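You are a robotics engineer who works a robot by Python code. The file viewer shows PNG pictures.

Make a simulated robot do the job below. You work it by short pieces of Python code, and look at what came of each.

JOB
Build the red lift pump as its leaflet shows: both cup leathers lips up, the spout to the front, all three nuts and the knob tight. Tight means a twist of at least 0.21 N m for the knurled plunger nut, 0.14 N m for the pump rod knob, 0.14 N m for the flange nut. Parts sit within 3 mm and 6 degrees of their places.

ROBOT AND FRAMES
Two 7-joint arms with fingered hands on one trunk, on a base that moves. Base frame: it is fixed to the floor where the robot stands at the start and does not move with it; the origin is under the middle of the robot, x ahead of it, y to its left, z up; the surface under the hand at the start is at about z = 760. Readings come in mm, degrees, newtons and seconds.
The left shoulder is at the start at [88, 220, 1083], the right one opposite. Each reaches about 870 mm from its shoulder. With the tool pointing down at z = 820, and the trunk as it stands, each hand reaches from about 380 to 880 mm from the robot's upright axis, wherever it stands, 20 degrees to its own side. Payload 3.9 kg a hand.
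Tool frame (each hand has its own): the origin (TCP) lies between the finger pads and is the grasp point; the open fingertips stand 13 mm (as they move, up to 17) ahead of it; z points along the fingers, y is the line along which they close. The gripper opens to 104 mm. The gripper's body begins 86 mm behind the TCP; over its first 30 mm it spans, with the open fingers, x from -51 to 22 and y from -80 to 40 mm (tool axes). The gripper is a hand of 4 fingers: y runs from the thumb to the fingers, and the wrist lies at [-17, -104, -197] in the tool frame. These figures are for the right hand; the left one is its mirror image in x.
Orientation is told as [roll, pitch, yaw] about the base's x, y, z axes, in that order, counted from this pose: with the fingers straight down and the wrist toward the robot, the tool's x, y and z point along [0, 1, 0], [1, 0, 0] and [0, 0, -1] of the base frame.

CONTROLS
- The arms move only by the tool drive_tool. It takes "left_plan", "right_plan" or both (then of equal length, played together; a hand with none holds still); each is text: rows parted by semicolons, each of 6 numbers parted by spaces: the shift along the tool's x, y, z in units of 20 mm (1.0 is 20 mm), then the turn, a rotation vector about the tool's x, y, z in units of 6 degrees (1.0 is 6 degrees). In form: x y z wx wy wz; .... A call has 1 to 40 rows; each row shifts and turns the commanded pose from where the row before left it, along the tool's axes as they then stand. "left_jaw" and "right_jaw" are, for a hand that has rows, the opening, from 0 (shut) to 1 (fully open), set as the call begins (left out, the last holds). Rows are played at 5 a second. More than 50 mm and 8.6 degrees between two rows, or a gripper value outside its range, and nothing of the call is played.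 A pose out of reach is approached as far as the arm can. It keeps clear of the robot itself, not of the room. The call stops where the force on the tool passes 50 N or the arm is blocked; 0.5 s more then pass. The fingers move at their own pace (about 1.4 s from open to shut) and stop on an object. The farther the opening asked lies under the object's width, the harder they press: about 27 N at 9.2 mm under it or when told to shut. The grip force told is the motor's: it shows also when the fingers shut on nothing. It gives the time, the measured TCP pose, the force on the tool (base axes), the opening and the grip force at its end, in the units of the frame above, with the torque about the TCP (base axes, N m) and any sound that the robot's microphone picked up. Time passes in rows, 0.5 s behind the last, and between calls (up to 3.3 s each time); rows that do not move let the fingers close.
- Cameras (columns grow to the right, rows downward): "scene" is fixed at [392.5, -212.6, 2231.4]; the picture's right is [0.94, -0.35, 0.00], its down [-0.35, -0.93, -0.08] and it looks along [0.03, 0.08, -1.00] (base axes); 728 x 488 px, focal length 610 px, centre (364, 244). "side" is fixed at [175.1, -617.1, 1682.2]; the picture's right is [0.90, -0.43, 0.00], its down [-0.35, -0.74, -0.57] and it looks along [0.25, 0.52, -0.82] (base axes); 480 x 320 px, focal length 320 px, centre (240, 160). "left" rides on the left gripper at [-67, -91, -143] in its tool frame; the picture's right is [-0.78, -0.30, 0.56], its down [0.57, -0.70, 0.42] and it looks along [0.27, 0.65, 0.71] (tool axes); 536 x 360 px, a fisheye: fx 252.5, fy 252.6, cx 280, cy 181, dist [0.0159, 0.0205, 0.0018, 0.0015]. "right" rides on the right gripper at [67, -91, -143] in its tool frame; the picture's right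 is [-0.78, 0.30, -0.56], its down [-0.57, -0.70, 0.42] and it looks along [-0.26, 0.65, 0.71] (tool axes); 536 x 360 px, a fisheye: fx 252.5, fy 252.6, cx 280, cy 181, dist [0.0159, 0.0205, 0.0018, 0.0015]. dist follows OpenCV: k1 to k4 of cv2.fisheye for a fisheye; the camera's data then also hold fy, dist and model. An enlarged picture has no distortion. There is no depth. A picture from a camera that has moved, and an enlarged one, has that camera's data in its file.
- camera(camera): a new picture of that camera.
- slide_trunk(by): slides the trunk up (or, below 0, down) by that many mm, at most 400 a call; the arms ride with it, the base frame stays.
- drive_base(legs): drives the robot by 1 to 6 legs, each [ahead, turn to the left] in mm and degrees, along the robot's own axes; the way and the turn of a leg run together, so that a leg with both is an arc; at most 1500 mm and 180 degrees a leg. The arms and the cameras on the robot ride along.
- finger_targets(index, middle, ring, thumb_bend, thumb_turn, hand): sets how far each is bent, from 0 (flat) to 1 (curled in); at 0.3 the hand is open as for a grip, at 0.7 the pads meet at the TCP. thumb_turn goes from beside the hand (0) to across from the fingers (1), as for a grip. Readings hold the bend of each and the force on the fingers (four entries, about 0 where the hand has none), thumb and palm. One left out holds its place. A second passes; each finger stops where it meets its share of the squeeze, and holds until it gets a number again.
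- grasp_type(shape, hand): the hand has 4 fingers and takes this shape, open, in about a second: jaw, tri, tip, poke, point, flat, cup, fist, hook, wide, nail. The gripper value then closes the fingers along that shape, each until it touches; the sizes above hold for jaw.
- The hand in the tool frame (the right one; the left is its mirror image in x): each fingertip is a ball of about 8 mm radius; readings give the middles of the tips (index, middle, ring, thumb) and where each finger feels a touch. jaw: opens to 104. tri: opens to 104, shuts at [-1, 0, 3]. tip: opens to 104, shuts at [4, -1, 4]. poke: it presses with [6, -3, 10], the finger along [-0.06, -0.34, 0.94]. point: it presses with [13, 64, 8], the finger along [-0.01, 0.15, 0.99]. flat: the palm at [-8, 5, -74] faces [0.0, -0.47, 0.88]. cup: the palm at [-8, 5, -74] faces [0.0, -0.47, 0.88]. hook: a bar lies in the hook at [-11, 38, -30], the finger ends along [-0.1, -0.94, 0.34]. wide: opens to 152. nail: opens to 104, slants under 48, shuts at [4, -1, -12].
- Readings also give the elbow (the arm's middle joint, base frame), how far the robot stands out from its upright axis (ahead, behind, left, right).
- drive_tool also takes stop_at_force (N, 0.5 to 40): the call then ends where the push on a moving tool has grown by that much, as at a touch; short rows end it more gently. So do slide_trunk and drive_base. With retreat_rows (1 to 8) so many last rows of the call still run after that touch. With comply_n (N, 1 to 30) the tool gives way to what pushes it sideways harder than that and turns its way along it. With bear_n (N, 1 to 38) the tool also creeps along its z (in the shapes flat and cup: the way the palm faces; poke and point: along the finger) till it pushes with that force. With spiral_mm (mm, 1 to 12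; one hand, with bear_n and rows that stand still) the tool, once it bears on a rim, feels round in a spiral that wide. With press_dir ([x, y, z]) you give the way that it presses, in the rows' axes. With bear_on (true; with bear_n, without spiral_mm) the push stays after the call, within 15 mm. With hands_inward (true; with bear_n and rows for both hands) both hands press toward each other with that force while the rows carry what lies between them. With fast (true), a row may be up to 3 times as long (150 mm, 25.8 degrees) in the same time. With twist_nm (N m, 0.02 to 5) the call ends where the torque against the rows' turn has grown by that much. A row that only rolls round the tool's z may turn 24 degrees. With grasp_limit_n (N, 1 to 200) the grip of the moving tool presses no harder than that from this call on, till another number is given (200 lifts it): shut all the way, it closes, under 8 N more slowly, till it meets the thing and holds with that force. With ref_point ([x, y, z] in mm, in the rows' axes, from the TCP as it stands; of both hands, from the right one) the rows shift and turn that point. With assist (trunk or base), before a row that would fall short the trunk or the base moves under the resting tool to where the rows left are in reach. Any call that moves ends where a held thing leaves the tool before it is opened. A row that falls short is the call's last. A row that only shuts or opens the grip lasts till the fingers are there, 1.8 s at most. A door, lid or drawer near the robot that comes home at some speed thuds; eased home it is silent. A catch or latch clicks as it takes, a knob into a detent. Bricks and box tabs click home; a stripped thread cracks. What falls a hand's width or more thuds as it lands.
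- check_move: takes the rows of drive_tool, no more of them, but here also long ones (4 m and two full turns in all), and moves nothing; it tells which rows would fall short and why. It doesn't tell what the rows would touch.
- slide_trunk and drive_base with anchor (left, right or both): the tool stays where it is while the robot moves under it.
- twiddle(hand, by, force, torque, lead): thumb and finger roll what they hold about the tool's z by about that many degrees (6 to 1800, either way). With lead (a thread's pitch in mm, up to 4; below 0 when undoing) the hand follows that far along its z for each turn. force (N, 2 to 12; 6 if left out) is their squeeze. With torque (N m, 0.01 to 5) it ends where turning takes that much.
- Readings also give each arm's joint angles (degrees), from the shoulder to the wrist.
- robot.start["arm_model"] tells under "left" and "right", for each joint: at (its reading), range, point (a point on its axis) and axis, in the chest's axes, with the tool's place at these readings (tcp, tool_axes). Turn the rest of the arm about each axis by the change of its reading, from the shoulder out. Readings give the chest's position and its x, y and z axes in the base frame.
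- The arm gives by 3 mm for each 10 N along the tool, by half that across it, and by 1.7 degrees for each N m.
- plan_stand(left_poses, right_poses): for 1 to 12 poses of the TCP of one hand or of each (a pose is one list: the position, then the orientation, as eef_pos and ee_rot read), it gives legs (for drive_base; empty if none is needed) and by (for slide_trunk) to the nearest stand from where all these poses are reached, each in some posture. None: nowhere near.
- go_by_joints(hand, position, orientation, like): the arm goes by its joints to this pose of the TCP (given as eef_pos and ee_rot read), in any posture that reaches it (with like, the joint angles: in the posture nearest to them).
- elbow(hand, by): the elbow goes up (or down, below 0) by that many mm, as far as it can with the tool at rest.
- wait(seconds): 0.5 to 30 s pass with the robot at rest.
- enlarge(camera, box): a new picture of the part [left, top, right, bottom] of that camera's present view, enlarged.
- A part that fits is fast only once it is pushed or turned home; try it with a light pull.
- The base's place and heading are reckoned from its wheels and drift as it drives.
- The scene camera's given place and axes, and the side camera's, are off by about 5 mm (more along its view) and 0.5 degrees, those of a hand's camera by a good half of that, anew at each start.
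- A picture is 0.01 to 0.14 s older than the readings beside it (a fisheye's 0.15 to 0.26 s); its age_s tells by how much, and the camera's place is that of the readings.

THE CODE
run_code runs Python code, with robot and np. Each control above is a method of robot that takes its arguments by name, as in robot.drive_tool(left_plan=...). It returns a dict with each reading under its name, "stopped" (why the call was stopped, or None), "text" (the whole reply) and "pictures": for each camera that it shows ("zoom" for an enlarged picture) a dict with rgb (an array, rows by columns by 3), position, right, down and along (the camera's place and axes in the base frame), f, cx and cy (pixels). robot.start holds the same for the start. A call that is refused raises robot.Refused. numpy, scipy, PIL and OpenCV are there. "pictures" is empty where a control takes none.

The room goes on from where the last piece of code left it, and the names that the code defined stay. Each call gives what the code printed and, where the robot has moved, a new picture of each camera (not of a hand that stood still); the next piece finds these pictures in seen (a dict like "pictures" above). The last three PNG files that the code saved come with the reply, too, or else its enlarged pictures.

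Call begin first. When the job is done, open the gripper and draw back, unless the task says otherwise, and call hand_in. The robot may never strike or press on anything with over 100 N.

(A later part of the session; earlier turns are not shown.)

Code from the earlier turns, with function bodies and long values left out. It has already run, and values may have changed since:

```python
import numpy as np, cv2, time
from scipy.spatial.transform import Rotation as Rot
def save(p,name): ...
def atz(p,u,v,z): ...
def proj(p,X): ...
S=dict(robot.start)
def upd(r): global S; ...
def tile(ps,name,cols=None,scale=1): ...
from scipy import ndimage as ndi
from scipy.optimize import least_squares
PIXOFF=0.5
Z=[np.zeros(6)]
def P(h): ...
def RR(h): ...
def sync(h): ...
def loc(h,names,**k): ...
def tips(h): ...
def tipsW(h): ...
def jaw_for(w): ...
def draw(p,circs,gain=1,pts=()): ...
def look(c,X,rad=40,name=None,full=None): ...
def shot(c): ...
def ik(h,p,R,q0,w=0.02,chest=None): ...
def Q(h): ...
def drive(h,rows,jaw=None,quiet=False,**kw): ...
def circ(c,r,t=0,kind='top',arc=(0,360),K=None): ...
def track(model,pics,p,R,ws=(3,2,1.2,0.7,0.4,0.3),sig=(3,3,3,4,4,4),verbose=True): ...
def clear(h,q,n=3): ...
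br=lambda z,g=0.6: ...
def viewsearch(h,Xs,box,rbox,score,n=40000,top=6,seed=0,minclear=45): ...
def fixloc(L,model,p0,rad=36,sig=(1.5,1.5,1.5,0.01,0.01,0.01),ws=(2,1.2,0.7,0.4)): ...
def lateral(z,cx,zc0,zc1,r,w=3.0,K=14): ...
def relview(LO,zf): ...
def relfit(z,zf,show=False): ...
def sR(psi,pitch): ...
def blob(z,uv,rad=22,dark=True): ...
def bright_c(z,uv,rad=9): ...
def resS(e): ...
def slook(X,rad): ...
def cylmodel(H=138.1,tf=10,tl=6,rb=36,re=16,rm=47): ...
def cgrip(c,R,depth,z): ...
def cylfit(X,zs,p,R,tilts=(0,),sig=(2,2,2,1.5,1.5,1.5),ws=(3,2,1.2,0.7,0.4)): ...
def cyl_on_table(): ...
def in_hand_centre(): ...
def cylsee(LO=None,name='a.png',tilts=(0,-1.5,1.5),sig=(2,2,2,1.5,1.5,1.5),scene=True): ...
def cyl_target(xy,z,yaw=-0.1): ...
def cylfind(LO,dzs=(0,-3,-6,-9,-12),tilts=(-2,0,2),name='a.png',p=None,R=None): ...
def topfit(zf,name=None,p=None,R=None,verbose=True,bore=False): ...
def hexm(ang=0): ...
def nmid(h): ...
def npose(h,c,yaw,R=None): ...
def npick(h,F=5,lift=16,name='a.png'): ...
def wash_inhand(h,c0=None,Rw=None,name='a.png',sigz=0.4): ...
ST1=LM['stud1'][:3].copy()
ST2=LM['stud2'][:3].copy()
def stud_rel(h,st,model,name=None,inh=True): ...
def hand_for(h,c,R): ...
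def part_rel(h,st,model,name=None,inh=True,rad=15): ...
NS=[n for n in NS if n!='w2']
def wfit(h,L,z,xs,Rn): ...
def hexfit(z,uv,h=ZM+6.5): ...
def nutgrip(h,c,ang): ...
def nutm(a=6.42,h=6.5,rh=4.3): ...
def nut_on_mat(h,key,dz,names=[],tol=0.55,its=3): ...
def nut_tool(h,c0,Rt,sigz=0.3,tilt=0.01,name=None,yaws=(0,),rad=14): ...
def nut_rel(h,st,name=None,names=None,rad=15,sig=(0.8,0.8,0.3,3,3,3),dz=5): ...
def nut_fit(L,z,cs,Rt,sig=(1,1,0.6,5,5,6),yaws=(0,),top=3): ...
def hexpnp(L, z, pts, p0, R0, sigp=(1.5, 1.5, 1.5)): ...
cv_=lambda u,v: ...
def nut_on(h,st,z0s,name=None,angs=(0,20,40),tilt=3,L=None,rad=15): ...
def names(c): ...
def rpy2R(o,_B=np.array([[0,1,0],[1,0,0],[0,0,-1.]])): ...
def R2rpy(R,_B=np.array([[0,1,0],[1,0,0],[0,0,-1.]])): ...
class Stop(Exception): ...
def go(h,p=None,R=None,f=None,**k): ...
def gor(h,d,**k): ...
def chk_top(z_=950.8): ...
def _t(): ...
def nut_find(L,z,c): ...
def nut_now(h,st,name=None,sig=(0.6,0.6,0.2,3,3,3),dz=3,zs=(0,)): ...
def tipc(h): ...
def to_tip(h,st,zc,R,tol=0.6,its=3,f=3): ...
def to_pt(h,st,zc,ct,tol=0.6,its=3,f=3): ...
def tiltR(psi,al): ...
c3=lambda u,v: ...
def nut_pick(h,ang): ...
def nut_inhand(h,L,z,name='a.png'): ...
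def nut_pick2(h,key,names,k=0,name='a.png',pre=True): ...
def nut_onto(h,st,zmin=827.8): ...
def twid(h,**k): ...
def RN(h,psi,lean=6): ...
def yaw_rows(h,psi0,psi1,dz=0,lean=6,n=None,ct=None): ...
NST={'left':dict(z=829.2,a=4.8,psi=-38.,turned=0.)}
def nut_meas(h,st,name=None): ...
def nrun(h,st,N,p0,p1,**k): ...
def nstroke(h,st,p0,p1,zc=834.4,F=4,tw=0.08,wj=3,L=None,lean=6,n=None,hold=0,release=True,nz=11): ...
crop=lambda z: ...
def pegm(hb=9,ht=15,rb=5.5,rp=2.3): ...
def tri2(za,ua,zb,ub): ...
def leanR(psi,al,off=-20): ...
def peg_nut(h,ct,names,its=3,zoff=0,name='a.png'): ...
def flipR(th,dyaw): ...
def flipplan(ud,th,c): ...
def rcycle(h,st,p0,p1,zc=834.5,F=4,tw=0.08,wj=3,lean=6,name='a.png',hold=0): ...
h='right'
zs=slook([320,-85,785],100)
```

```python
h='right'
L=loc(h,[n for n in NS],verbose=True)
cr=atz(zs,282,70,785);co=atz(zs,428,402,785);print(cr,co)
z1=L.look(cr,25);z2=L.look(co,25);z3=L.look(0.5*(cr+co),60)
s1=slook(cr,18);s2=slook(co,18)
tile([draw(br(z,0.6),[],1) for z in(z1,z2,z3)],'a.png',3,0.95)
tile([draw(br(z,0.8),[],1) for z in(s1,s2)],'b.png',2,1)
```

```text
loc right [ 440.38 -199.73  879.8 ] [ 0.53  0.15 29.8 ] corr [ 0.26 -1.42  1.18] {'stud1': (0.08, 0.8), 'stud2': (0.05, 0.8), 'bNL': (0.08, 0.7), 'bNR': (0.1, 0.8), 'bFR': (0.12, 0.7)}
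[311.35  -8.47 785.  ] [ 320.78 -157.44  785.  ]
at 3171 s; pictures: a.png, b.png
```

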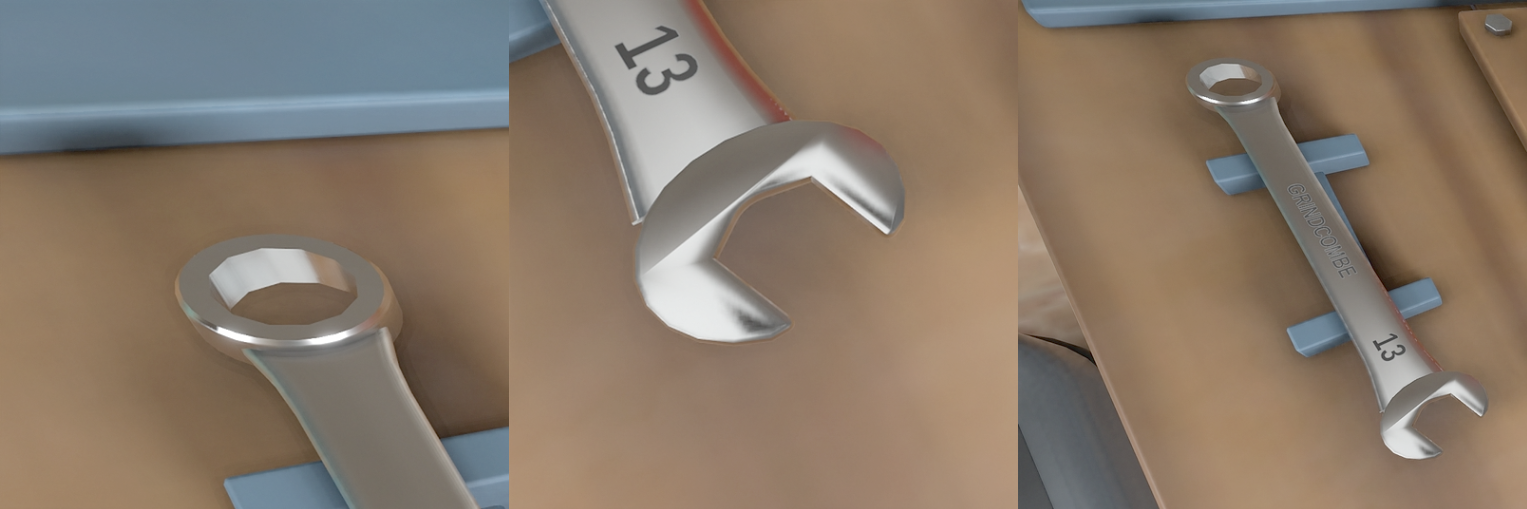

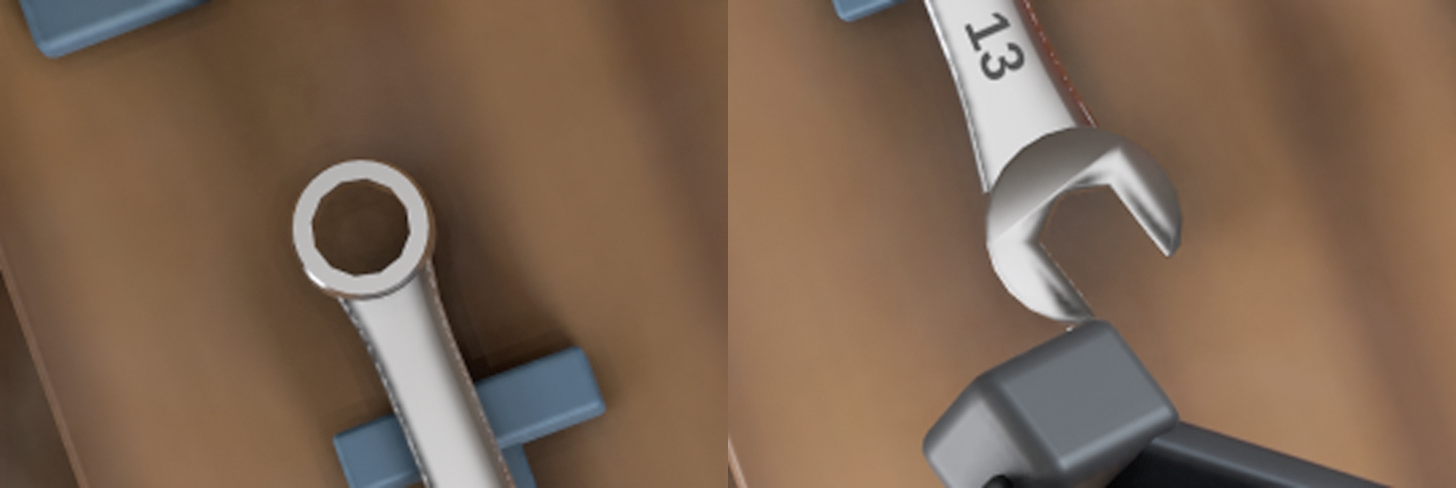

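```python
f2=lambda u,v:((u-509)/.95,v/.95);g2=lambda u,v:(u-728,v)
JA=tri2(z2,f2(889,235),s2,g2(1172,255));JAr=tri2(z2,f2(811,178),s2,g2(1110,185));JBr=tri2(z2,f2(713,259),s2,g2(1039,246));JB=tri2(z2,f2(791,322),s2,g2(1093,318))
RC=tri2(z1,(284/.95,287/.95),s1,(361,226))
print(JA,JAr,JBr,JB,RC)
f3=lambda u,v:((u-1018)/.95,v/.95)
for a_,b_ in[((1207,161),(273,149)),((1357,135),(363,114)),((1287,329),(330,304)),((1431,279),(420,272))]: print('rail',tri2(z3,f3(*a_),zs,b_))
print('gap',np.linalg.norm(JAr-JBr),np.linalg.norm(JA-JB),'jaw dirs',np.degrees(np.arctan2(*(JA-JAr)[[1,0]])),np.degrees(np.arctan2(*(JB-JBr)[[1,0]])),'len',np.linalg.norm(JA-JAr))
print('neck',tri2(z2,f2(638,222),s2,g2(988,193)),tri2(z2,f2(789,118),s2,g2(1093,126)))
print('neck ring',tri2(z1,(245/.95,351/.95),s1,(338,298)),tri2(z1,(389/.95,329/.95),s1,(428,262)))
```

```text
[ 329.9  -164.21  769.84] [ 325.03 -151.4   773.95] [ 312.61 -156.68  783.28] [ 316.64 -169.62  786.35] [310.81  -6.88 777.17]
rail [296.12 -36.4  773.19]
rail [335.64 -35.32 770.41]
rail [ 295.88 -104.83  771.01]
rail [ 335.29 -105.2   770.01]
gap 16.40856147095295 21.853321750197956 jaw dirs -69.17443600648849 -72.6997248929105 len 14.299350484361124
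neck [ 307.59 -146.32  775.93] [ 325.86 -142.44  777.74]
neck ring [303.78 -15.5  774.28] [318.7  -15.15 774.54]
at 3171 s; pictures: none, as the robot has not moved
```

```python
h='right'
go(h,[400,-260,900],rpy2R([0,0,10]),step=15)
ZT=775.5
s2=slook(co,16);s1=slook(cr,16);zs=slook([316,-83,775],100)
save(cv2.resize(np.asarray(br(s2,0.8)['rgb'])[60:400,190:560],None,fx=2.5,fy=2.5,interpolation=cv2.INTER_CUBIC),'a.png')
def sp_hand(st,psi,Lh=86):
    R=rpy2R([0,0,psi]);return np.r_[st[:2],832]+R[:,0]*Lh,R
q=Q(h)
for st,psis in((ST2,(90,100,120,147,160)),(ST1,(60,43,20,0,-17))):
    for psi in psis:
        p,R=sp_hand(st,psi);q,e=ik(h,p,R,q);print(psi,np.round(p),np.round(q),round(e,1),clear(h,q,3))
    q=np.array([48,40,-51,126,60,-72,12.])
```

```text
R pos [ 399.8 -259.1  899.9] rot [-0.1 -0.1 10.4] F [0.4 0.5 0.5] T [-0.01  0.01 -0.04] w 21.7 gf 0.1 t 3172.3
  extra {'stops so far': '2, the hardest at 74 N'}
90 [ 369. -138.  832.] [ 35.  61. -31. 117.  96. -75. -39.] 0.0 [(9, 'palm', 'cyl'), (44, 'palm', 'rod'), (59, 'palm', 'pump')]
100 [ 370. -153.  832.] [ 37.  60. -30. 112. 102. -82. -51.] 0.0 [(18, 'palm', 'cyl'), (53, 'palm', 'rod'), (64, 'palm', 'pump')]
120 [ 380. -181.  832.] [ 43.  56. -32. 101. 107. -96. -72.] 0.0 [(34, 'palm', 'cyl'), (67, 'palm', 's2'), (69, 'palm', 'rod')]
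147 [ 408. -210.  832.] [  54.   49.  -39.   85.  107. -113.  -99.] 0.0 [(49, 'palm', 'cyl'), (67, 'palm', 's2'), (78, 'neck', 'cyl')]
160 [ 426. -219.  832.] [  66.   50.  -56.   76.  112. -113. -115.] 0.0 [(54, 'palm', 'cyl'), (67, 'palm', 's2'), (75, 'neck', 'cyl')]
60 [381.  33. 832.] [ 47.  40. -51. 119.  55. -70.  16.] 0.0 [(19, 'neck', 'cyl'), (26, 'palm', 'cyl'), (50, 'wrist', 'cyl')]
43 [397.  53. 832.] [ 48.  34. -54. 116.  41. -75.  35.] 0.0 [(36, 'neck', 'cyl'), (41, 'palm', 'cyl'), (64, 'wrist', 'cyl')]
20 [426.  71. 832.] [ 51.  25. -57. 108.  27. -85.  56.] 0.0 [(54, 'palm', 'cyl'), (55, 'neck', 'cyl'), (67, 'palm', 's1')]
0 [455.  76. 832.] [ 55.  17. -57.  97.  21. -94.  72.] 0.0 [(58, 'palm', 'cyl'), (67, 'neck', 'cyl'), (67, 'palm', 's1')]
-17 [480.  72. 832.] [  58.   11.  -57.   86.   18. -100.   83.] 0.0 [(55, 'palm', 'cyl'), (67, 'palm', 's1'), (74, 'fore', 'cyl')]
at 3173 s; pictures: scene, right, side, a.png
```

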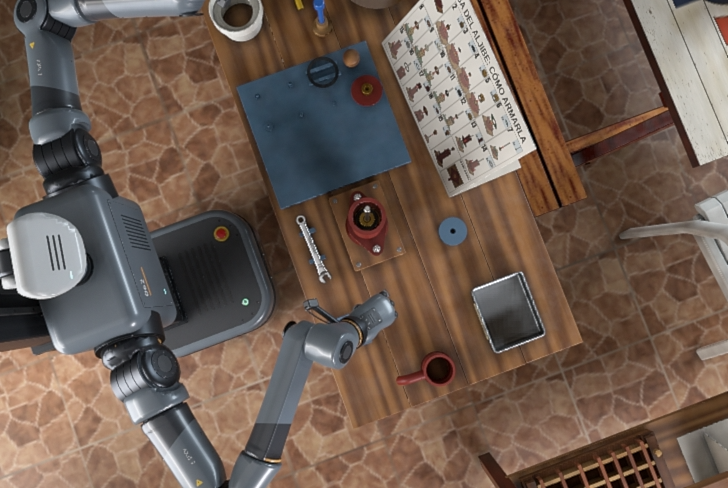

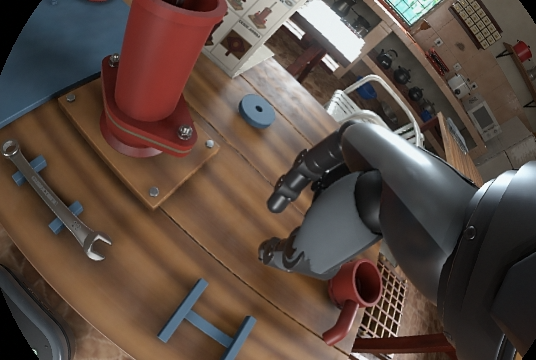

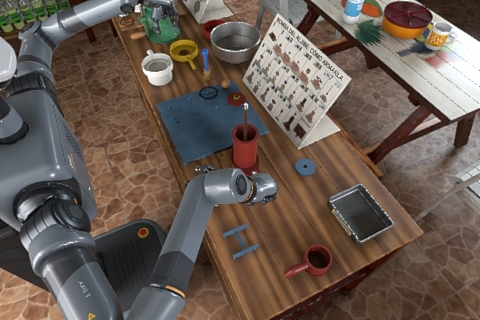

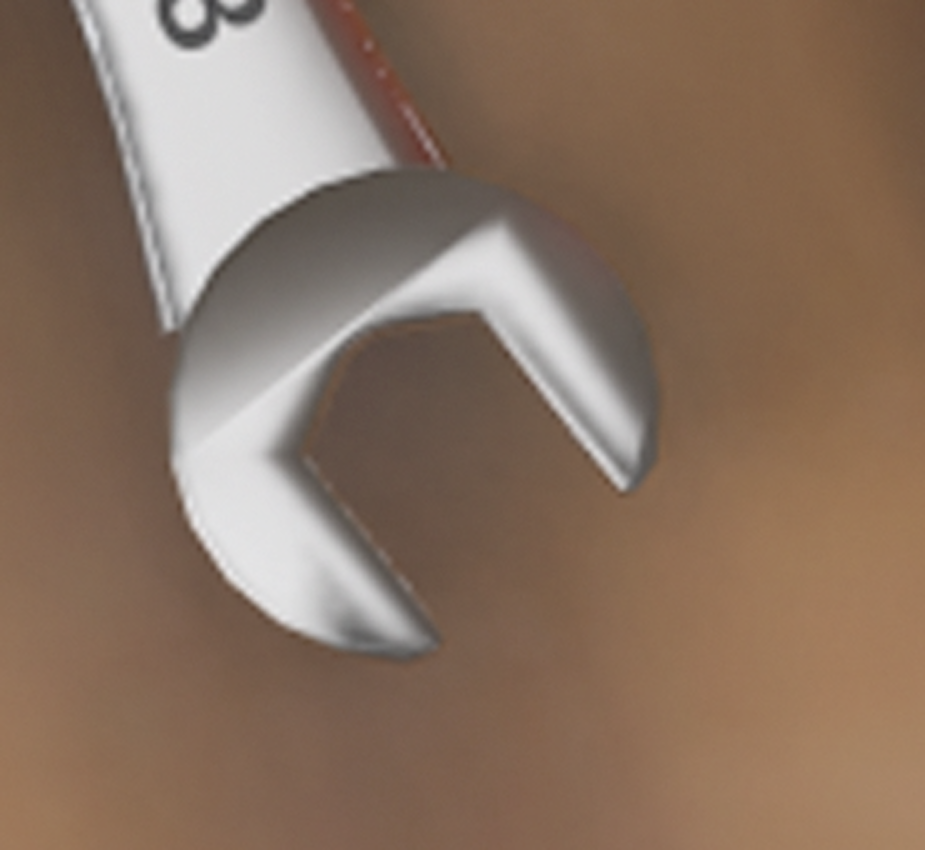

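```python
cc=lambda u,v:atz(s2,190+(u+0.5)/2.5-0.5,60+(v+0.5)/2.5-0.5,ZT)
inner=np.array([cc(*u) for u in[(626,492),(481,310),(380,325),(340,355),(305,457),(440,640)]])
outer=np.array([cc(*u) for u in[(640,483),(657,450),(660,380),(630,300),(560,225),(495,185),(420,168),(330,180),(250,230),(195,305),(172,400),(178,480),(220,570),(285,628),(370,657),(415,657)]])
dA=inner[0]-inner[1];dB=inner[5]-inner[4];jd=dA/np.linalg.norm(dA)+dB/np.linalg.norm(dB);jd/=np.linalg.norm(jd);jn=np.array([-jd[1],jd[0],0])
print('jaw dir',np.degrees(np.arctan2(jd[1],jd[0])),'gap',(inner[1]-inner[4])@jn,(inner[0]-inner[5])@jn)
root=0.5*(inner[1]+inner[4]);SP0=root+jd*3.75;SR0=np.c_[jd,jn,[0,0,1.]]
print(SP0,'\n',np.round((inner-SP0)@SR0,1)[:,:2].tolist(),np.round(np.linalg.norm((outer-SP0)[:,:2],axis=1),1))
RCs=atz(s1,*proj(s1,np.array([310.8,-6.9,777.2]))[:2],777.2)
qr,_=track([circ((0,0,0),10.0,kind='top',K=40),circ((0,0,0),7.3,kind='top',K=36)],[s1],np.array([310.8,-6.9,777.2]),np.eye(3),sig=(2,2,0.02,0.01,0.01,0.01),ws=(1.5,0.8,0.5),verbose=False);print('ring',qr,LASTINL,np.degrees(np.arctan2(*(SP0-qr)[[1,0]])),np.linalg.norm(SP0-qr))
SIN=(inner-SP0)@SR0;SOUT=(outer-SP0)@SR0;SRING=(qr-SP0)@SR0
def seg_pts(poly,step=0.8):
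    X=[];T=[]
    for a_,b_ in zip(poly[:-1],poly[1:]):
        d=b_-a_;l=np.linalg.norm(d);k=max(1,int(l/step))
        for i in range(k): X.append(a_+d*(i+0.5)/k);T.append(d/l)
    return np.array(X),np.array(T)
th_=np.radians(np.arange(0,361,15))
ringp=lambda r_:SRING+np.c_[r_*np.cos(th_),r_*np.sin(th_),0*th_]
def mk(*polys):
    o=[seg_pts(p_) for p_ in polys];return np.vstack([x[0] for x in o]),np.vstack([x[1] for x in o])
SJAW=mk(SIN,SOUT);SRG=mk(ringp(7.25),ringp(9.8));SALL=(np.vstack([SJAW[0],SRG[0]]),np.vstack([SJAW[1],SRG[1]]))
def prj(z,X): return np.array([proj(z,x)[:2] for x in X])
def ptrack(M,pics,p,R,sig=(2,2,1,2,2,3),ws=(1.5,0.9,0.5,0.3),pivot=None):
    X0,T0=M;p=np.array(p,float);x=np.zeros(6);sig=np.array(sig,float)
    pv=p if pivot is None else np.array(pivot,float)
    def pose(x):
        D=Rot.from_rotvec(np.radians(x[3:])).as_matrix();return pv+D@(p-pv)+x[:3],D@R
    for w in ws:
        pc,Rc_=pose(x);obs=[]
        for z in pics:
            Xw=pc+X0@Rc_.T;uv=prj(z,Xw);t=prj(z,Xw+0.2*T0@Rc_.T)-uv;t/=np.linalg.norm(t,axis=1)[:,None]+1e-9;nn=np.c_[-t[:,1],t[:,0]]
            ppm=z['f']/np.linalg.norm(Xw-z['position'],axis=1);im=np.sqrt(np.asarray(z['rgb']).astype(np.float32))
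            s=np.linspace(-1.3,1.3,53);G=uv[:,None,:]+nn[:,None,:]*(s[None,:,None]*w*ppm[:,None,None])+PIXOFF
            pr=cv2.remap(im,G[...,0].astype(np.float32),G[...,1].astype(np.float32),cv2.INTER_LINEAR,borderMode=cv2.BORDER_CONSTANT,borderValue=(np.nan,)*3)
            ok=~np.isnan(pr).any((1,2));pr=np.nan_to_num(pr);dpx=0.05*w*ppm.mean()
            g=np.linalg.norm(ndi.gaussian_filter1d(pr,max(1.0,1.2/dpx),axis=1,order=1,mode='nearest'),axis=2)/dpx
            gw=g*np.exp(-0.5*(s/1.1)**2);k=gw.argmax(1);gm=g[np.arange(len(k)),k];ok&=(gm>0.25)&(k>2)&(k<50)
            obs.append((z,ok,nn,uv+nn*(s[k]*w*ppm)[:,None],ppm))
        def f(x):
            pc,Rc_=pose(x);o=[]
            for z,ok,nn,tg,ppm in obs:
                d=((prj(z,pc+X0[ok]@Rc_.T)-tg[ok])*nn[ok]).sum(1)/ppm[ok];sc=0.15+0.2*w
                o.append(np.sign(d)*np.sqrt(np.log1p((d/sc)**2)))
            return np.r_[np.concatenate(o)*0.6,x/sig]
        x=least_squares(f,x,x_scale=np.maximum(sig,0.02),max_nfev=12).x
    pc,Rc_=pose(x);inl=sum(int((np.abs(((prj(z,pc+X0[ok]@Rc_.T)-tg[ok])*nn[ok]).sum(1)/ppm[ok])<0.2).sum()) for z,ok,nn,tg,ppm in obs)
    return pc,Rc_,inl
def pdraw(z,M,p,R,g=0.7,col=(0,255,0)):
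    im=np.ascontiguousarray(np.asarray(br(z,g)['rgb']).astype(np.uint8)) if isinstance(z,dict) and g else np.ascontiguousarray(z['rgb'])
    for u_ in prj(z,p+M[0]@R.T)+PIXOFF:
        if np.all(np.abs(u_)<5000): cv2.circle(im,(int(round(u_[0])),int(round(u_[1]))),1,col,-1)
    return im
L=loc(h,NS,verbose=False);zj=L.look(SP0,22);zr=L.look(qr,18)
p,R,n=ptrack(SALL,[zj,zr,s2,s1],SP0,SR0,sig=(1,1,2,1,1,1));print(p,R[:,0],R[:2,2]*57.3,n,PIXOFF)
tile([pdraw(zj,SALL,p,R),pdraw(zr,SALL,p,R)],'a.png',2,1.2)
```

```text
jaw dir -72.68453441007489 gap 13.645123723367094 14.14619957690136
[ 319.93 -157.2   775.5 ] 
 [[9.9, 7.1], [-4.0, 6.8], [-7.0, 1.5], [-7.0, -1.5], [-3.5, -6.8], [10.1, -7.1]] [12.8 13.5 14.  14.3 14.6 15.3 15.8 16.3 16.3 16.1 15.6 15.4 15.  14.5 13.8 13.4]
ring [310.81  -7.1  777.2 ] 41 -86.5217207286514 150.38815600795832
[ 319.67 -157.04  776.14] [ 0.3  -0.96  0.  ] [-0.53  0.07] 355 0.5
at 3173 s; pictures: a.png
```

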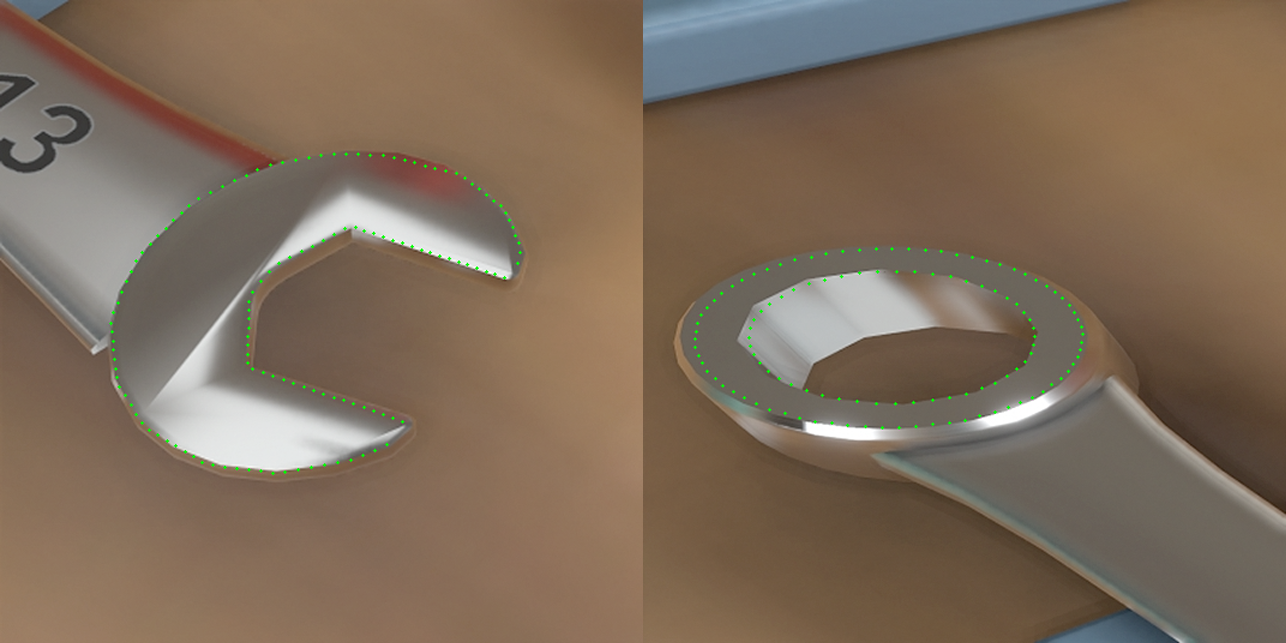

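```python
import inspect
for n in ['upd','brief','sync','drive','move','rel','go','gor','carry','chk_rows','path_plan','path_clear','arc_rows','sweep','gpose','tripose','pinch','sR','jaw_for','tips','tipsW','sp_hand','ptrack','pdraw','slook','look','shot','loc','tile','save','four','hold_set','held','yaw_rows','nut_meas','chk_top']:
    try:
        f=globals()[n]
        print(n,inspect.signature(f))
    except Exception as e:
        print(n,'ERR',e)
```

```text
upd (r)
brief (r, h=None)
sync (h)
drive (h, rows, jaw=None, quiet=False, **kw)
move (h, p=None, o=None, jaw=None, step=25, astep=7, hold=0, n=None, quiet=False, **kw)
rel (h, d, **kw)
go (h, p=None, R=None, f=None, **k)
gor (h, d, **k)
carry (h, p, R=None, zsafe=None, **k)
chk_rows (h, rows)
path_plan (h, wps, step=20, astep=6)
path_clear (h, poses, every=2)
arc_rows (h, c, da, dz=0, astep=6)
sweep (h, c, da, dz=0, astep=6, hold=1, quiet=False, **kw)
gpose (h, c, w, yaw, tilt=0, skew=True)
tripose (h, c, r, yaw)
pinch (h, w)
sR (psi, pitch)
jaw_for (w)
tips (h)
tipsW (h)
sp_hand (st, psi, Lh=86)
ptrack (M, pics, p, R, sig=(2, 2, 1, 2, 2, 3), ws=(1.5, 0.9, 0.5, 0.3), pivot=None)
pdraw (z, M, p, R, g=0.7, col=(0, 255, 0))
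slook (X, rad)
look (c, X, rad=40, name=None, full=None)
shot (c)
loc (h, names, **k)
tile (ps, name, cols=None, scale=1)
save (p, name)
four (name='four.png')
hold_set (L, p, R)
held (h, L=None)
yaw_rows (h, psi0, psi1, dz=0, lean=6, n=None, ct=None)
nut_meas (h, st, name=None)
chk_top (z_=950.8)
at 3173 s; pictures: none, as the robot has not moved
```

```python
import dis
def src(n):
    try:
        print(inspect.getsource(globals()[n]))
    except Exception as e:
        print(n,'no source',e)
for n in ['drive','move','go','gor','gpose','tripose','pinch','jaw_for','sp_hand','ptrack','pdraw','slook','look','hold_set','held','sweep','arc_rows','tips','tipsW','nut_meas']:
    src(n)
print(SP0, SR0, type(SJAW), type(SALL))
print(P['right'], RR['right'])
```

```text
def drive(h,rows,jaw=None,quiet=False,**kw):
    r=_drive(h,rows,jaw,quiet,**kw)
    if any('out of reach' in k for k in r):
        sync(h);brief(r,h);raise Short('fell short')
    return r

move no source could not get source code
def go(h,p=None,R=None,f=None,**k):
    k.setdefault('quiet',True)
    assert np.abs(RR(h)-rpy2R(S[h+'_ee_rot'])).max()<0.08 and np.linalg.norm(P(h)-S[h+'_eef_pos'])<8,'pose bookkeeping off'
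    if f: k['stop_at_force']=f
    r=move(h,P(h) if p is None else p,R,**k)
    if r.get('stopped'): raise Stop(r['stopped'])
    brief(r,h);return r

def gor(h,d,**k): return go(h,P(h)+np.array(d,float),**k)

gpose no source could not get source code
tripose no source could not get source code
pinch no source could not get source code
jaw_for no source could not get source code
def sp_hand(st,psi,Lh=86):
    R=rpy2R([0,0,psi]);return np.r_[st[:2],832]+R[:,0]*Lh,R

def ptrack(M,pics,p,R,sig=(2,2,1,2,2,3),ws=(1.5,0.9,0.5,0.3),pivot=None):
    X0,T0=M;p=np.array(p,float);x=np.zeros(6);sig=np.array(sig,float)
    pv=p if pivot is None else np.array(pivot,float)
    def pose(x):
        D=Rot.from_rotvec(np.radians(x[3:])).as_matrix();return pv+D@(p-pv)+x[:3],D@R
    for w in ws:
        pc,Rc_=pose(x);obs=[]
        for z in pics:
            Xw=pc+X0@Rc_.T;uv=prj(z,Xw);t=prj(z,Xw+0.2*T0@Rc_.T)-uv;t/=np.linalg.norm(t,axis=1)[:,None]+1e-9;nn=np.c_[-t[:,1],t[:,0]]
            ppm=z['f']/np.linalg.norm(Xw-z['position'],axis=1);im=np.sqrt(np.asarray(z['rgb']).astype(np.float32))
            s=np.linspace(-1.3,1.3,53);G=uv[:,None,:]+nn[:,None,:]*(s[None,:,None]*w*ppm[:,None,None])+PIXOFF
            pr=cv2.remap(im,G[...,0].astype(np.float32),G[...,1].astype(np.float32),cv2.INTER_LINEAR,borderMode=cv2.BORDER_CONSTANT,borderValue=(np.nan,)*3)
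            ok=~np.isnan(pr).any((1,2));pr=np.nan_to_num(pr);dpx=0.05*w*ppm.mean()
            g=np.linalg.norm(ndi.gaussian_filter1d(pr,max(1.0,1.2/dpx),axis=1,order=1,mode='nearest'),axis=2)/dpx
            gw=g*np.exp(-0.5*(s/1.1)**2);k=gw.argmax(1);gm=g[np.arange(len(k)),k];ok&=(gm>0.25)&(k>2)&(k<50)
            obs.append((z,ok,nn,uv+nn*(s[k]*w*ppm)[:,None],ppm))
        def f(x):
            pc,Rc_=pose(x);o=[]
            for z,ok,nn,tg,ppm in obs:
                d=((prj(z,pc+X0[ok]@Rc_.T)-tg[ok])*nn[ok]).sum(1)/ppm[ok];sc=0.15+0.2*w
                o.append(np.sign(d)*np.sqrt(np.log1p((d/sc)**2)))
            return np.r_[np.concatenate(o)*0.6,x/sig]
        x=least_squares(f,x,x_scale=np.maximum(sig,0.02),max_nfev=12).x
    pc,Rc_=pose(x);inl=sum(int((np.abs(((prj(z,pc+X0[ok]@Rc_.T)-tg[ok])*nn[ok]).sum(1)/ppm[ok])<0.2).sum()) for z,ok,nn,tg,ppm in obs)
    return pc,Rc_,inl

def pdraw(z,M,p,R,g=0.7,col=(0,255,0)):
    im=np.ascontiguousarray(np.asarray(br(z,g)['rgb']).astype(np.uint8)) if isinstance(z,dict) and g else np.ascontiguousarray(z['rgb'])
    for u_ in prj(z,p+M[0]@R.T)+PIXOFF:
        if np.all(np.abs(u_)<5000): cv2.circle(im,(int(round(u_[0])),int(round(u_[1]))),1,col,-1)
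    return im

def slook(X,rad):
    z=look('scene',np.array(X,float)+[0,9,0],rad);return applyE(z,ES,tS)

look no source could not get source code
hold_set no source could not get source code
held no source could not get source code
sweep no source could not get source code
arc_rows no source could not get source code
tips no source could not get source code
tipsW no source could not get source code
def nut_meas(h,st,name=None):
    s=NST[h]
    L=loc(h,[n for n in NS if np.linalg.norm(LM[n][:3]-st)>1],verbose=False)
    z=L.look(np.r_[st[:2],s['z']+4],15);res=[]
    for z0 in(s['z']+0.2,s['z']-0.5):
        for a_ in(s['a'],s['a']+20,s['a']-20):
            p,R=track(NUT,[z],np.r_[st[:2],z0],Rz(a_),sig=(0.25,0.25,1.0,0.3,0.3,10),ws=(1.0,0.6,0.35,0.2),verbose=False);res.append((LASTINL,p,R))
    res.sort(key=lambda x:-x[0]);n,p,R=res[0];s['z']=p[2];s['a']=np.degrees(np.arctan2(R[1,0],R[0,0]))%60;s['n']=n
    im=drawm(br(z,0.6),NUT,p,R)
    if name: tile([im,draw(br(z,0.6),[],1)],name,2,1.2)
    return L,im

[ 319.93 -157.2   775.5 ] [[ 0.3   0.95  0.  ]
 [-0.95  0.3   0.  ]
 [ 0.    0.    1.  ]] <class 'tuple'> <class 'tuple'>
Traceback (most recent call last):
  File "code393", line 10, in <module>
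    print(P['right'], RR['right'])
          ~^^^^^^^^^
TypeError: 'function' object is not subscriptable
at 3173 s; pictures: none, as the robot has not moved
```

```python
print(P('right'),RR('right'))
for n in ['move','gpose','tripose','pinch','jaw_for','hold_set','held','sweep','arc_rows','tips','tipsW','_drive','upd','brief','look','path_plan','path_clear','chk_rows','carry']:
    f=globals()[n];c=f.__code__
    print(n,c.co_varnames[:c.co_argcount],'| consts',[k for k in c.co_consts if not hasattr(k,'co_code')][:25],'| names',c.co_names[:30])
print(SJAW[0].min(0),SJAW[0].max(0),SALL[0].min(0),SALL[0].max(0))
z=slook((380,-90,790),130);save(z,'a.png') if False else None
tile([z],'a.png',1,1.0)
```

```text
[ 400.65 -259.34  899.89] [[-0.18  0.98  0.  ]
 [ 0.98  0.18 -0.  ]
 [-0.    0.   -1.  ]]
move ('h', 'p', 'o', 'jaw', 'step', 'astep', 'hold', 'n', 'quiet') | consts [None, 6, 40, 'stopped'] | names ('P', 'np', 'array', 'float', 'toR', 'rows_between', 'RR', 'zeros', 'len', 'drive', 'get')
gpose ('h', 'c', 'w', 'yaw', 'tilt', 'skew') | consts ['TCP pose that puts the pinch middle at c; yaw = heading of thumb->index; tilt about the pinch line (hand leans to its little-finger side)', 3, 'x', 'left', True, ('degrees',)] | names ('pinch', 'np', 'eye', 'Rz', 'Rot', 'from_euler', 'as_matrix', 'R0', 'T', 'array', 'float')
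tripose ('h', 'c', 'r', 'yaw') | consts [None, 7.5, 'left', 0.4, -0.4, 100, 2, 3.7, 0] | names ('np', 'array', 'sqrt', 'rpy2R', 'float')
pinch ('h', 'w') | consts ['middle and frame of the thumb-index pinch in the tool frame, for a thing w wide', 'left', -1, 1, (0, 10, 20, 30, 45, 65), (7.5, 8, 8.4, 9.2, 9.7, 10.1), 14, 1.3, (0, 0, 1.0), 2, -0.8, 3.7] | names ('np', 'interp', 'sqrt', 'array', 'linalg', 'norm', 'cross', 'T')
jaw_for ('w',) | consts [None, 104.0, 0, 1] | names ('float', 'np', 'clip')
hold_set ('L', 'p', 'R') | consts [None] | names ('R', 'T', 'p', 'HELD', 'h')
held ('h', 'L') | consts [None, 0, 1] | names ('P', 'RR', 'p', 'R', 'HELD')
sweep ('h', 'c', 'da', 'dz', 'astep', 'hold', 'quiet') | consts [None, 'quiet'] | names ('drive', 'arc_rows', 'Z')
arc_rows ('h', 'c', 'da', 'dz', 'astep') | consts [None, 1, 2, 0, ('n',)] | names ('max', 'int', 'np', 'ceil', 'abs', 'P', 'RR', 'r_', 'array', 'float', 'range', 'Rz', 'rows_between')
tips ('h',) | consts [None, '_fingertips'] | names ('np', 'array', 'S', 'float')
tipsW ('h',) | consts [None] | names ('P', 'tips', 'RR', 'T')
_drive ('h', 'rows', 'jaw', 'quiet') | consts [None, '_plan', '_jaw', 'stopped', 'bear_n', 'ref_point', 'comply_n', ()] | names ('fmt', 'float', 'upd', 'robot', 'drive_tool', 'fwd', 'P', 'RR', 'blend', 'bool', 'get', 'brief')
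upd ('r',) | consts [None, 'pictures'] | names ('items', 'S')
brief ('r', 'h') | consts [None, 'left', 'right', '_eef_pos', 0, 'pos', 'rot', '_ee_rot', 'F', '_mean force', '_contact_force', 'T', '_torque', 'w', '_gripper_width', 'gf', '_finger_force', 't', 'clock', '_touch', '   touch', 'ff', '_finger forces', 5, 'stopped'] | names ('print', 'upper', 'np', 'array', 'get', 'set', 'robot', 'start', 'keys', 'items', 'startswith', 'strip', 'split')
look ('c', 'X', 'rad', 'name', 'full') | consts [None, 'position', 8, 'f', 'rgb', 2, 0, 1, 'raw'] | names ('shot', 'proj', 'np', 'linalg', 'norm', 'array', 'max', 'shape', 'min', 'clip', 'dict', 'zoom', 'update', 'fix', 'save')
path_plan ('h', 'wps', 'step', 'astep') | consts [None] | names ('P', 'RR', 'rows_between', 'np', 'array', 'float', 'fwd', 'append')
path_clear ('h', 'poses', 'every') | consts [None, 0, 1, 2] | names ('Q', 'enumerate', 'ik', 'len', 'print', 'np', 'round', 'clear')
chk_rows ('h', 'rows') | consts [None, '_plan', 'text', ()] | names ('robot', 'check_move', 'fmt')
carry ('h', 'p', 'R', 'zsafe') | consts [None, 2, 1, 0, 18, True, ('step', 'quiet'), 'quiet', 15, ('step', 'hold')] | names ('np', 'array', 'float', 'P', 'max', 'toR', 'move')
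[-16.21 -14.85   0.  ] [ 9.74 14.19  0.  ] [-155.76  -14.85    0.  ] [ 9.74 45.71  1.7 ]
at 3173 s; pictures: a.png
```

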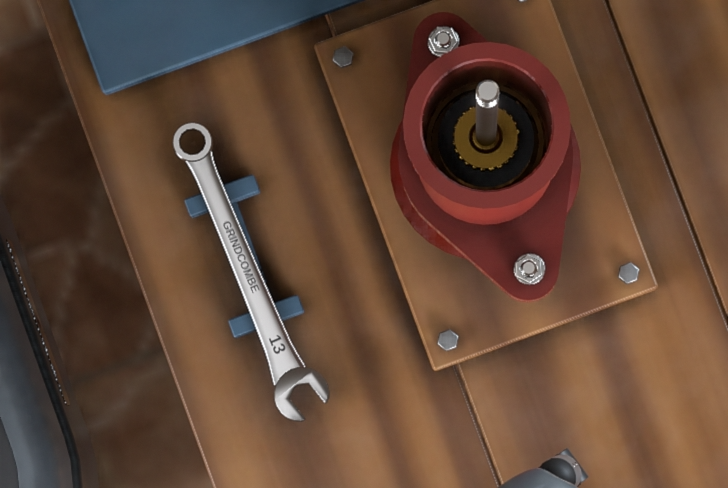

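```python
h='right'
r=robot.grasp_type(shape='tri',hand=h);upd(r);sync(h)
r=drive(h,[Z]*3 if np.ndim(Z)==1 else Z,jaw=jaw_for(32),grasp_limit_n=200,quiet=True)
print(tips(h))
go(h,(315,-200,880),rpy2R([0,0,3.5]))
go(h,(314.7,-72,830),rpy2R([0,0,3.5]),hold=2)
print(tipsW(h),Q(h))
tile([shot('right'),shot('side')],'a.png',2,1.0)
```

```text
[[  8.6  22.3   4.3]
 [-10.5  23.    4.3]
 [-29.6  -7.1 -54.3]
 [  0.5 -22.3   1.9]]
R pos [ 314.4 -200.2  880.7] rot [ 0.  -0.3  3. ] F [-0.1 -0.4  0.1] T [-0.01 -0.03 -0.01] w 31.9 gf 0.1 t 3178.2
  extra {'stops so far': '2, the hardest at 74 N'}
R pos [313.7 -72.9 830.5] rot [-0.1  0.   3.3] F [ 0.17  0.09 -0.33] T [ 0.01 -0.03  0.01] w 31.9 gf 0.0 t 3179.9
  extra {'stops so far': '2, the hardest at 74 N'}
[[ 337.02  -61.81  825.64]
 [ 338.58  -81.36  826.26]
 [ 309.07 -102.19  884.48]
 [ 289.97  -74.22  827.55]] [   8.5   11.4  -39.   135.6   -9.6 -105.5   36. ]
at 3180 s; pictures: scene, right, side, a.png
```

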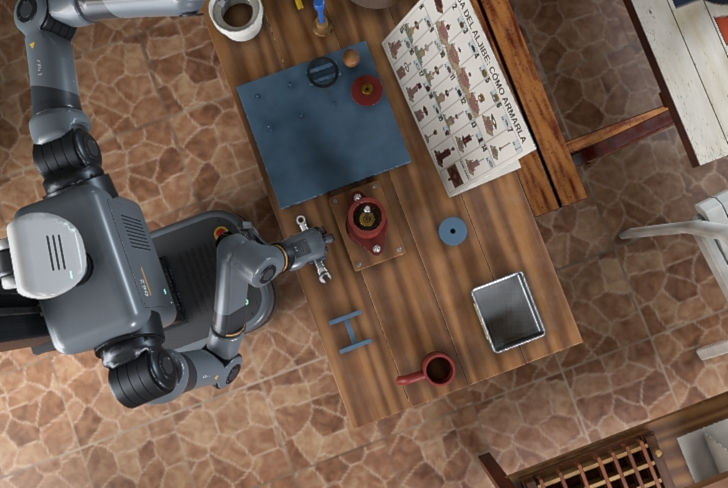

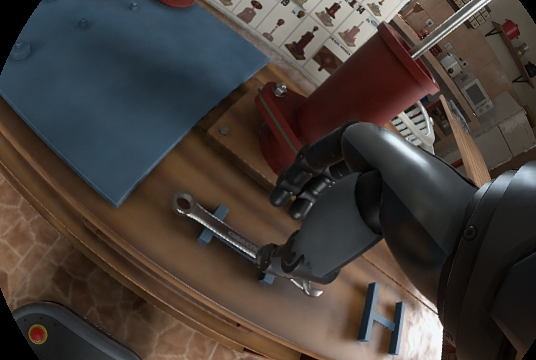

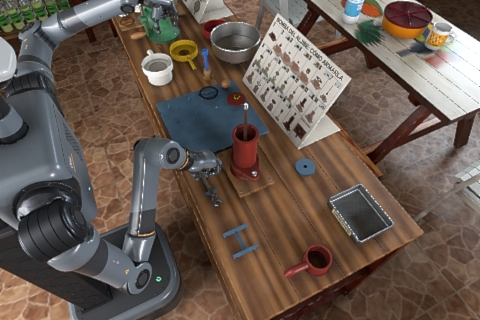

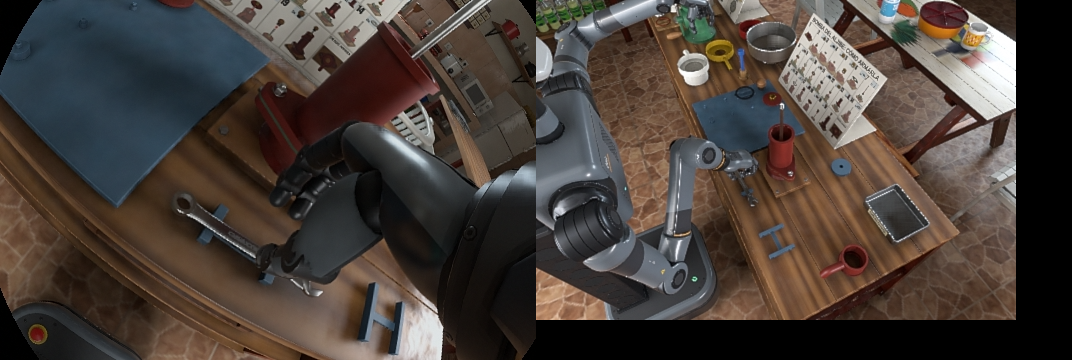

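```python
z1=look('right',(310.8,-7.1,777.2),16);z2=slook((310.8,-7.1,777.2),16)
tile([br(z1,0.7),br(z2,0.7)],'a.png',2,1.0)
```

```text
at 3180 s; pictures: a.png
```

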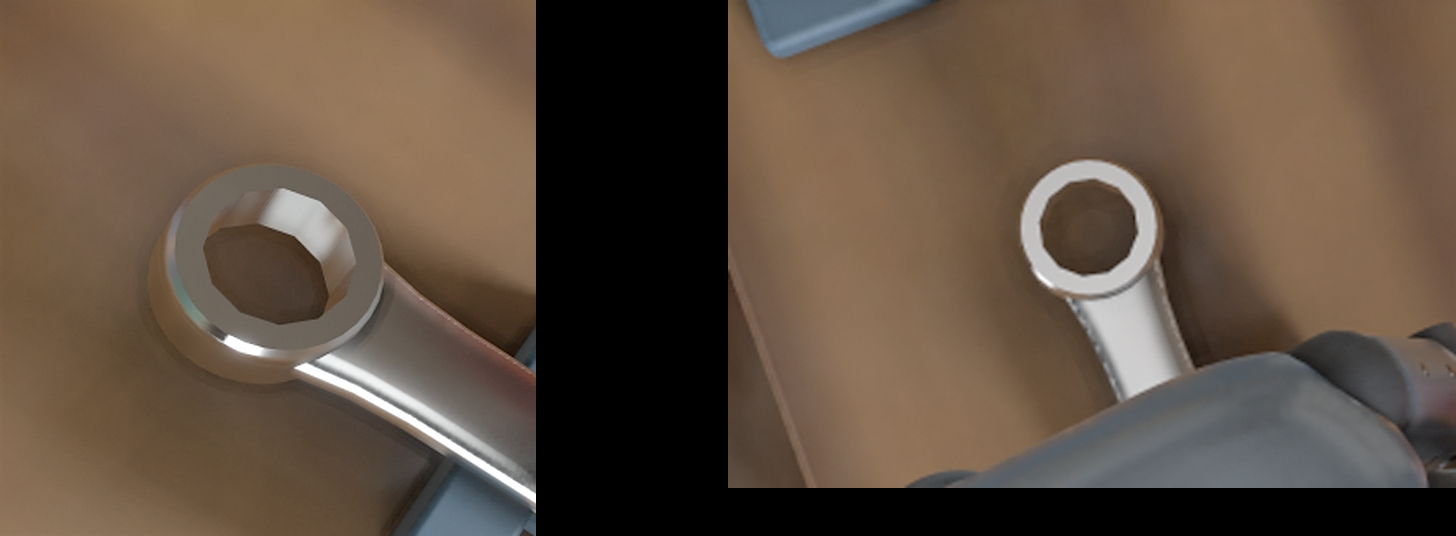

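```python
r=drive(h,[Z]*4,jaw=jaw_for(11),quiet=True);print(tips(h),S['right_gripper_width'])
r=drive(h,[Z]*4,jaw=jaw_for(26),quiet=True);print(tips(h),S['right_gripper_width'])
L=loc(h,['stud1','bNL','bNR','ringin'],verbose=True)
print(type(L),[k for k in dir(L) if not k.startswith('_')])
```

```text
Traceback (most recent call last):
  File "code397", line 1, in <module>
    r=drive(h,[Z]*4,jaw=jaw_for(11),quiet=True);print(tips(h),S['right_gripper_width'])
  File "code56", line 6, in drive
    r=_drive(h,rows,jaw,quiet,**kw)
TypeError: only length-1 arrays can be converted to Python scalars
at 3180 s; pictures: none, as the robot has not moved
```

```python
print(Z)
r=drive(h,Z*4,jaw=jaw_for(11),quiet=True);print(tips(h),S['right_gripper_width'])
r=drive(h,Z*4,jaw=jaw_for(26),quiet=True);print(tips(h),S['right_gripper_width'])
L=loc(h,['stud1','bNL','bNR','ringin'],verbose=True)
print(type(L),[k for k in dir(L) if not k.startswith('_')])
```

```text
[array([0., 0., 0., 0., 0., 0.])]
[[  8.1  12.9   3.9]
 [-11.3  13.2   4.4]
 [-29.6  -7.1 -54.3]
 [ -0.3 -14.9   3.2]] 10.0
[[  8.9  20.7   3.9]
 [-11.3  21.2   3.5]
 [-29.6  -7.1 -54.3]
 [ -0.2 -21.3   2.7]] 25.1
loc right [315.   -74.19 830.74] [-0.21 -0.01  3.52] corr [ 0.22 -0.37 -0.68] {'stud1': (0.07, 0.9), 'bNL': (0.1, 0.6)}
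<class 'Loc'> ['R', 'e', 'full', 'h', 'look', 'n', 'p', 'pics', 't0']
at 3184 s; pictures: scene, right, side, 8715_zoom.png, 8716_zoom.png, 8717_zoom.png
```

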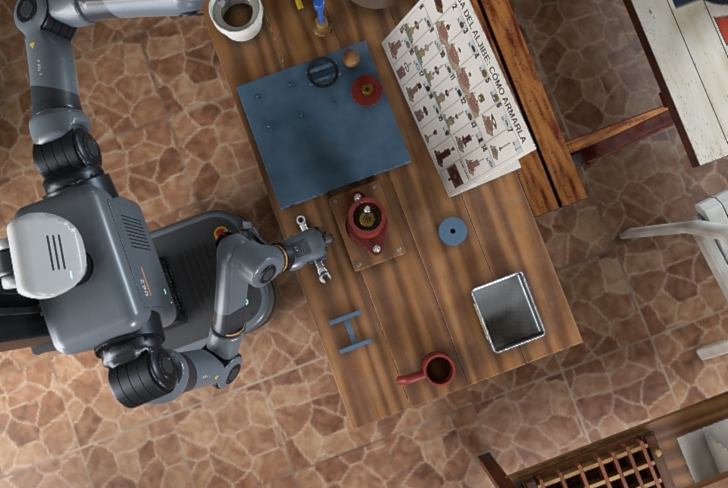

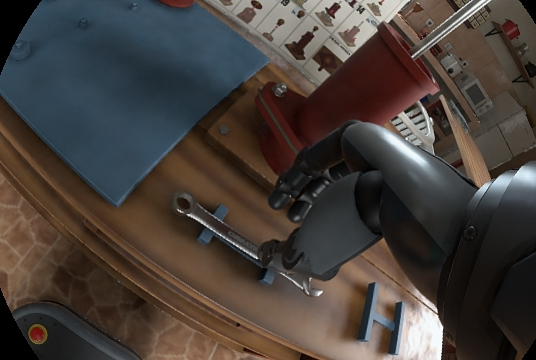

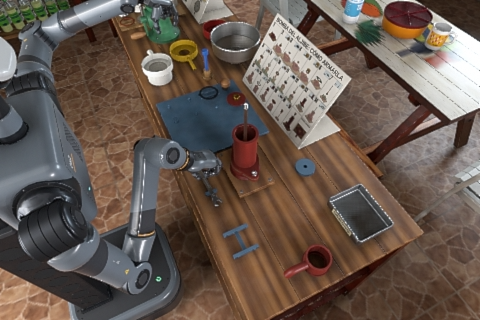

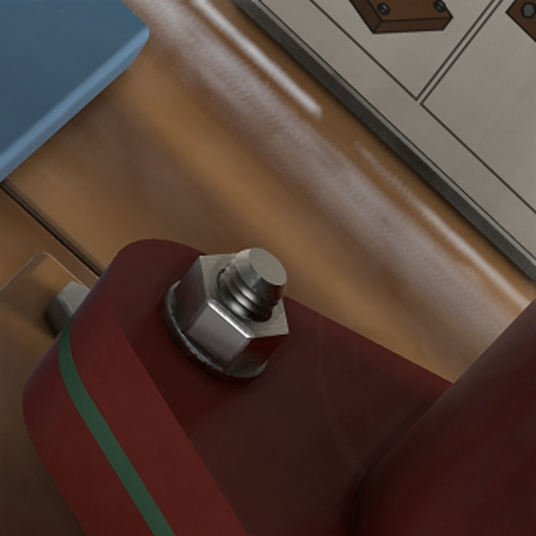

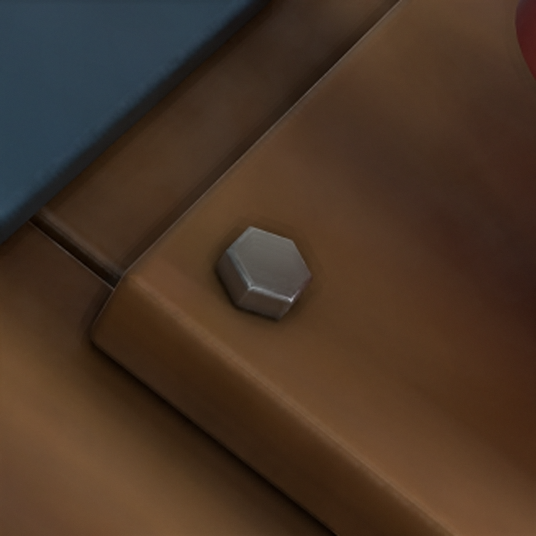

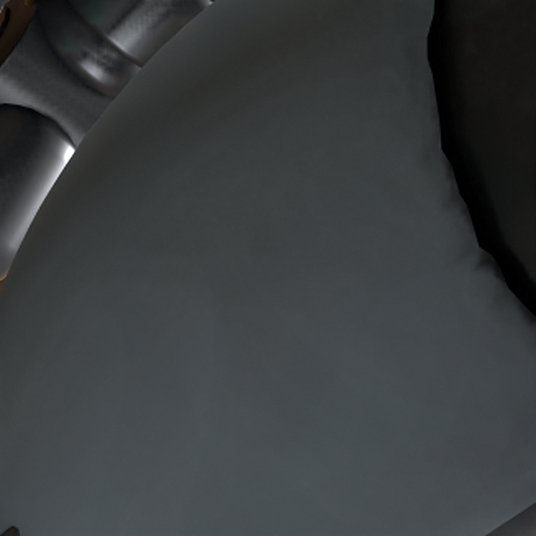

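```python
RG=rpy2R([0,0,3.5])
go(h,(314.9,-72,795),RG,f=6,step=12)
go(h,(314.9,-72,776.6),RG,f=5,step=5,hold=2)
print(tipsW(h))
L=loc(h,['stud1','bNL'],verbose=True)
z=L.look((314.9,-72,773),45);z2=slook((314.9,-80,773),90)
tile([br(z,0.7),z2],'a.png',2,1.0)
```

```text
R pos [313.5 -69.6 795. ] rot [-0.1  0.1  3.5] F [ 0.2 -0.3  1.2] T [-0.02 -0.01 -0.04] w 25.1 gf 0.0 t 3185.9
  extra {'stops so far': '2, the hardest at 74 N'}
R pos [315.4 -71.3 775.6] rot [-0.1  0.1  3.5] F [ 0.44 -0.24 -0.06] T [0.01 0.01 0.02] w 25.1 gf 0.1 t 3187.2
  extra {'stops so far': '2, the hardest at 74 N'}
[[ 335.16  -61.65  772.37]
 [ 336.9   -81.78  772.79]
 [ 309.81 -101.72  830.63]
 [ 293.8   -73.29  773.62]]
loc right [315.41 -71.63 776.66] [-0.13  0.04  3.5 ] corr [ 0.26 -0.85  0.76] {'stud1': (0.08, 0.9), 'bNL': (0.1, 0.7)}
at 3188 s; pictures: scene, right, side, a.png
```

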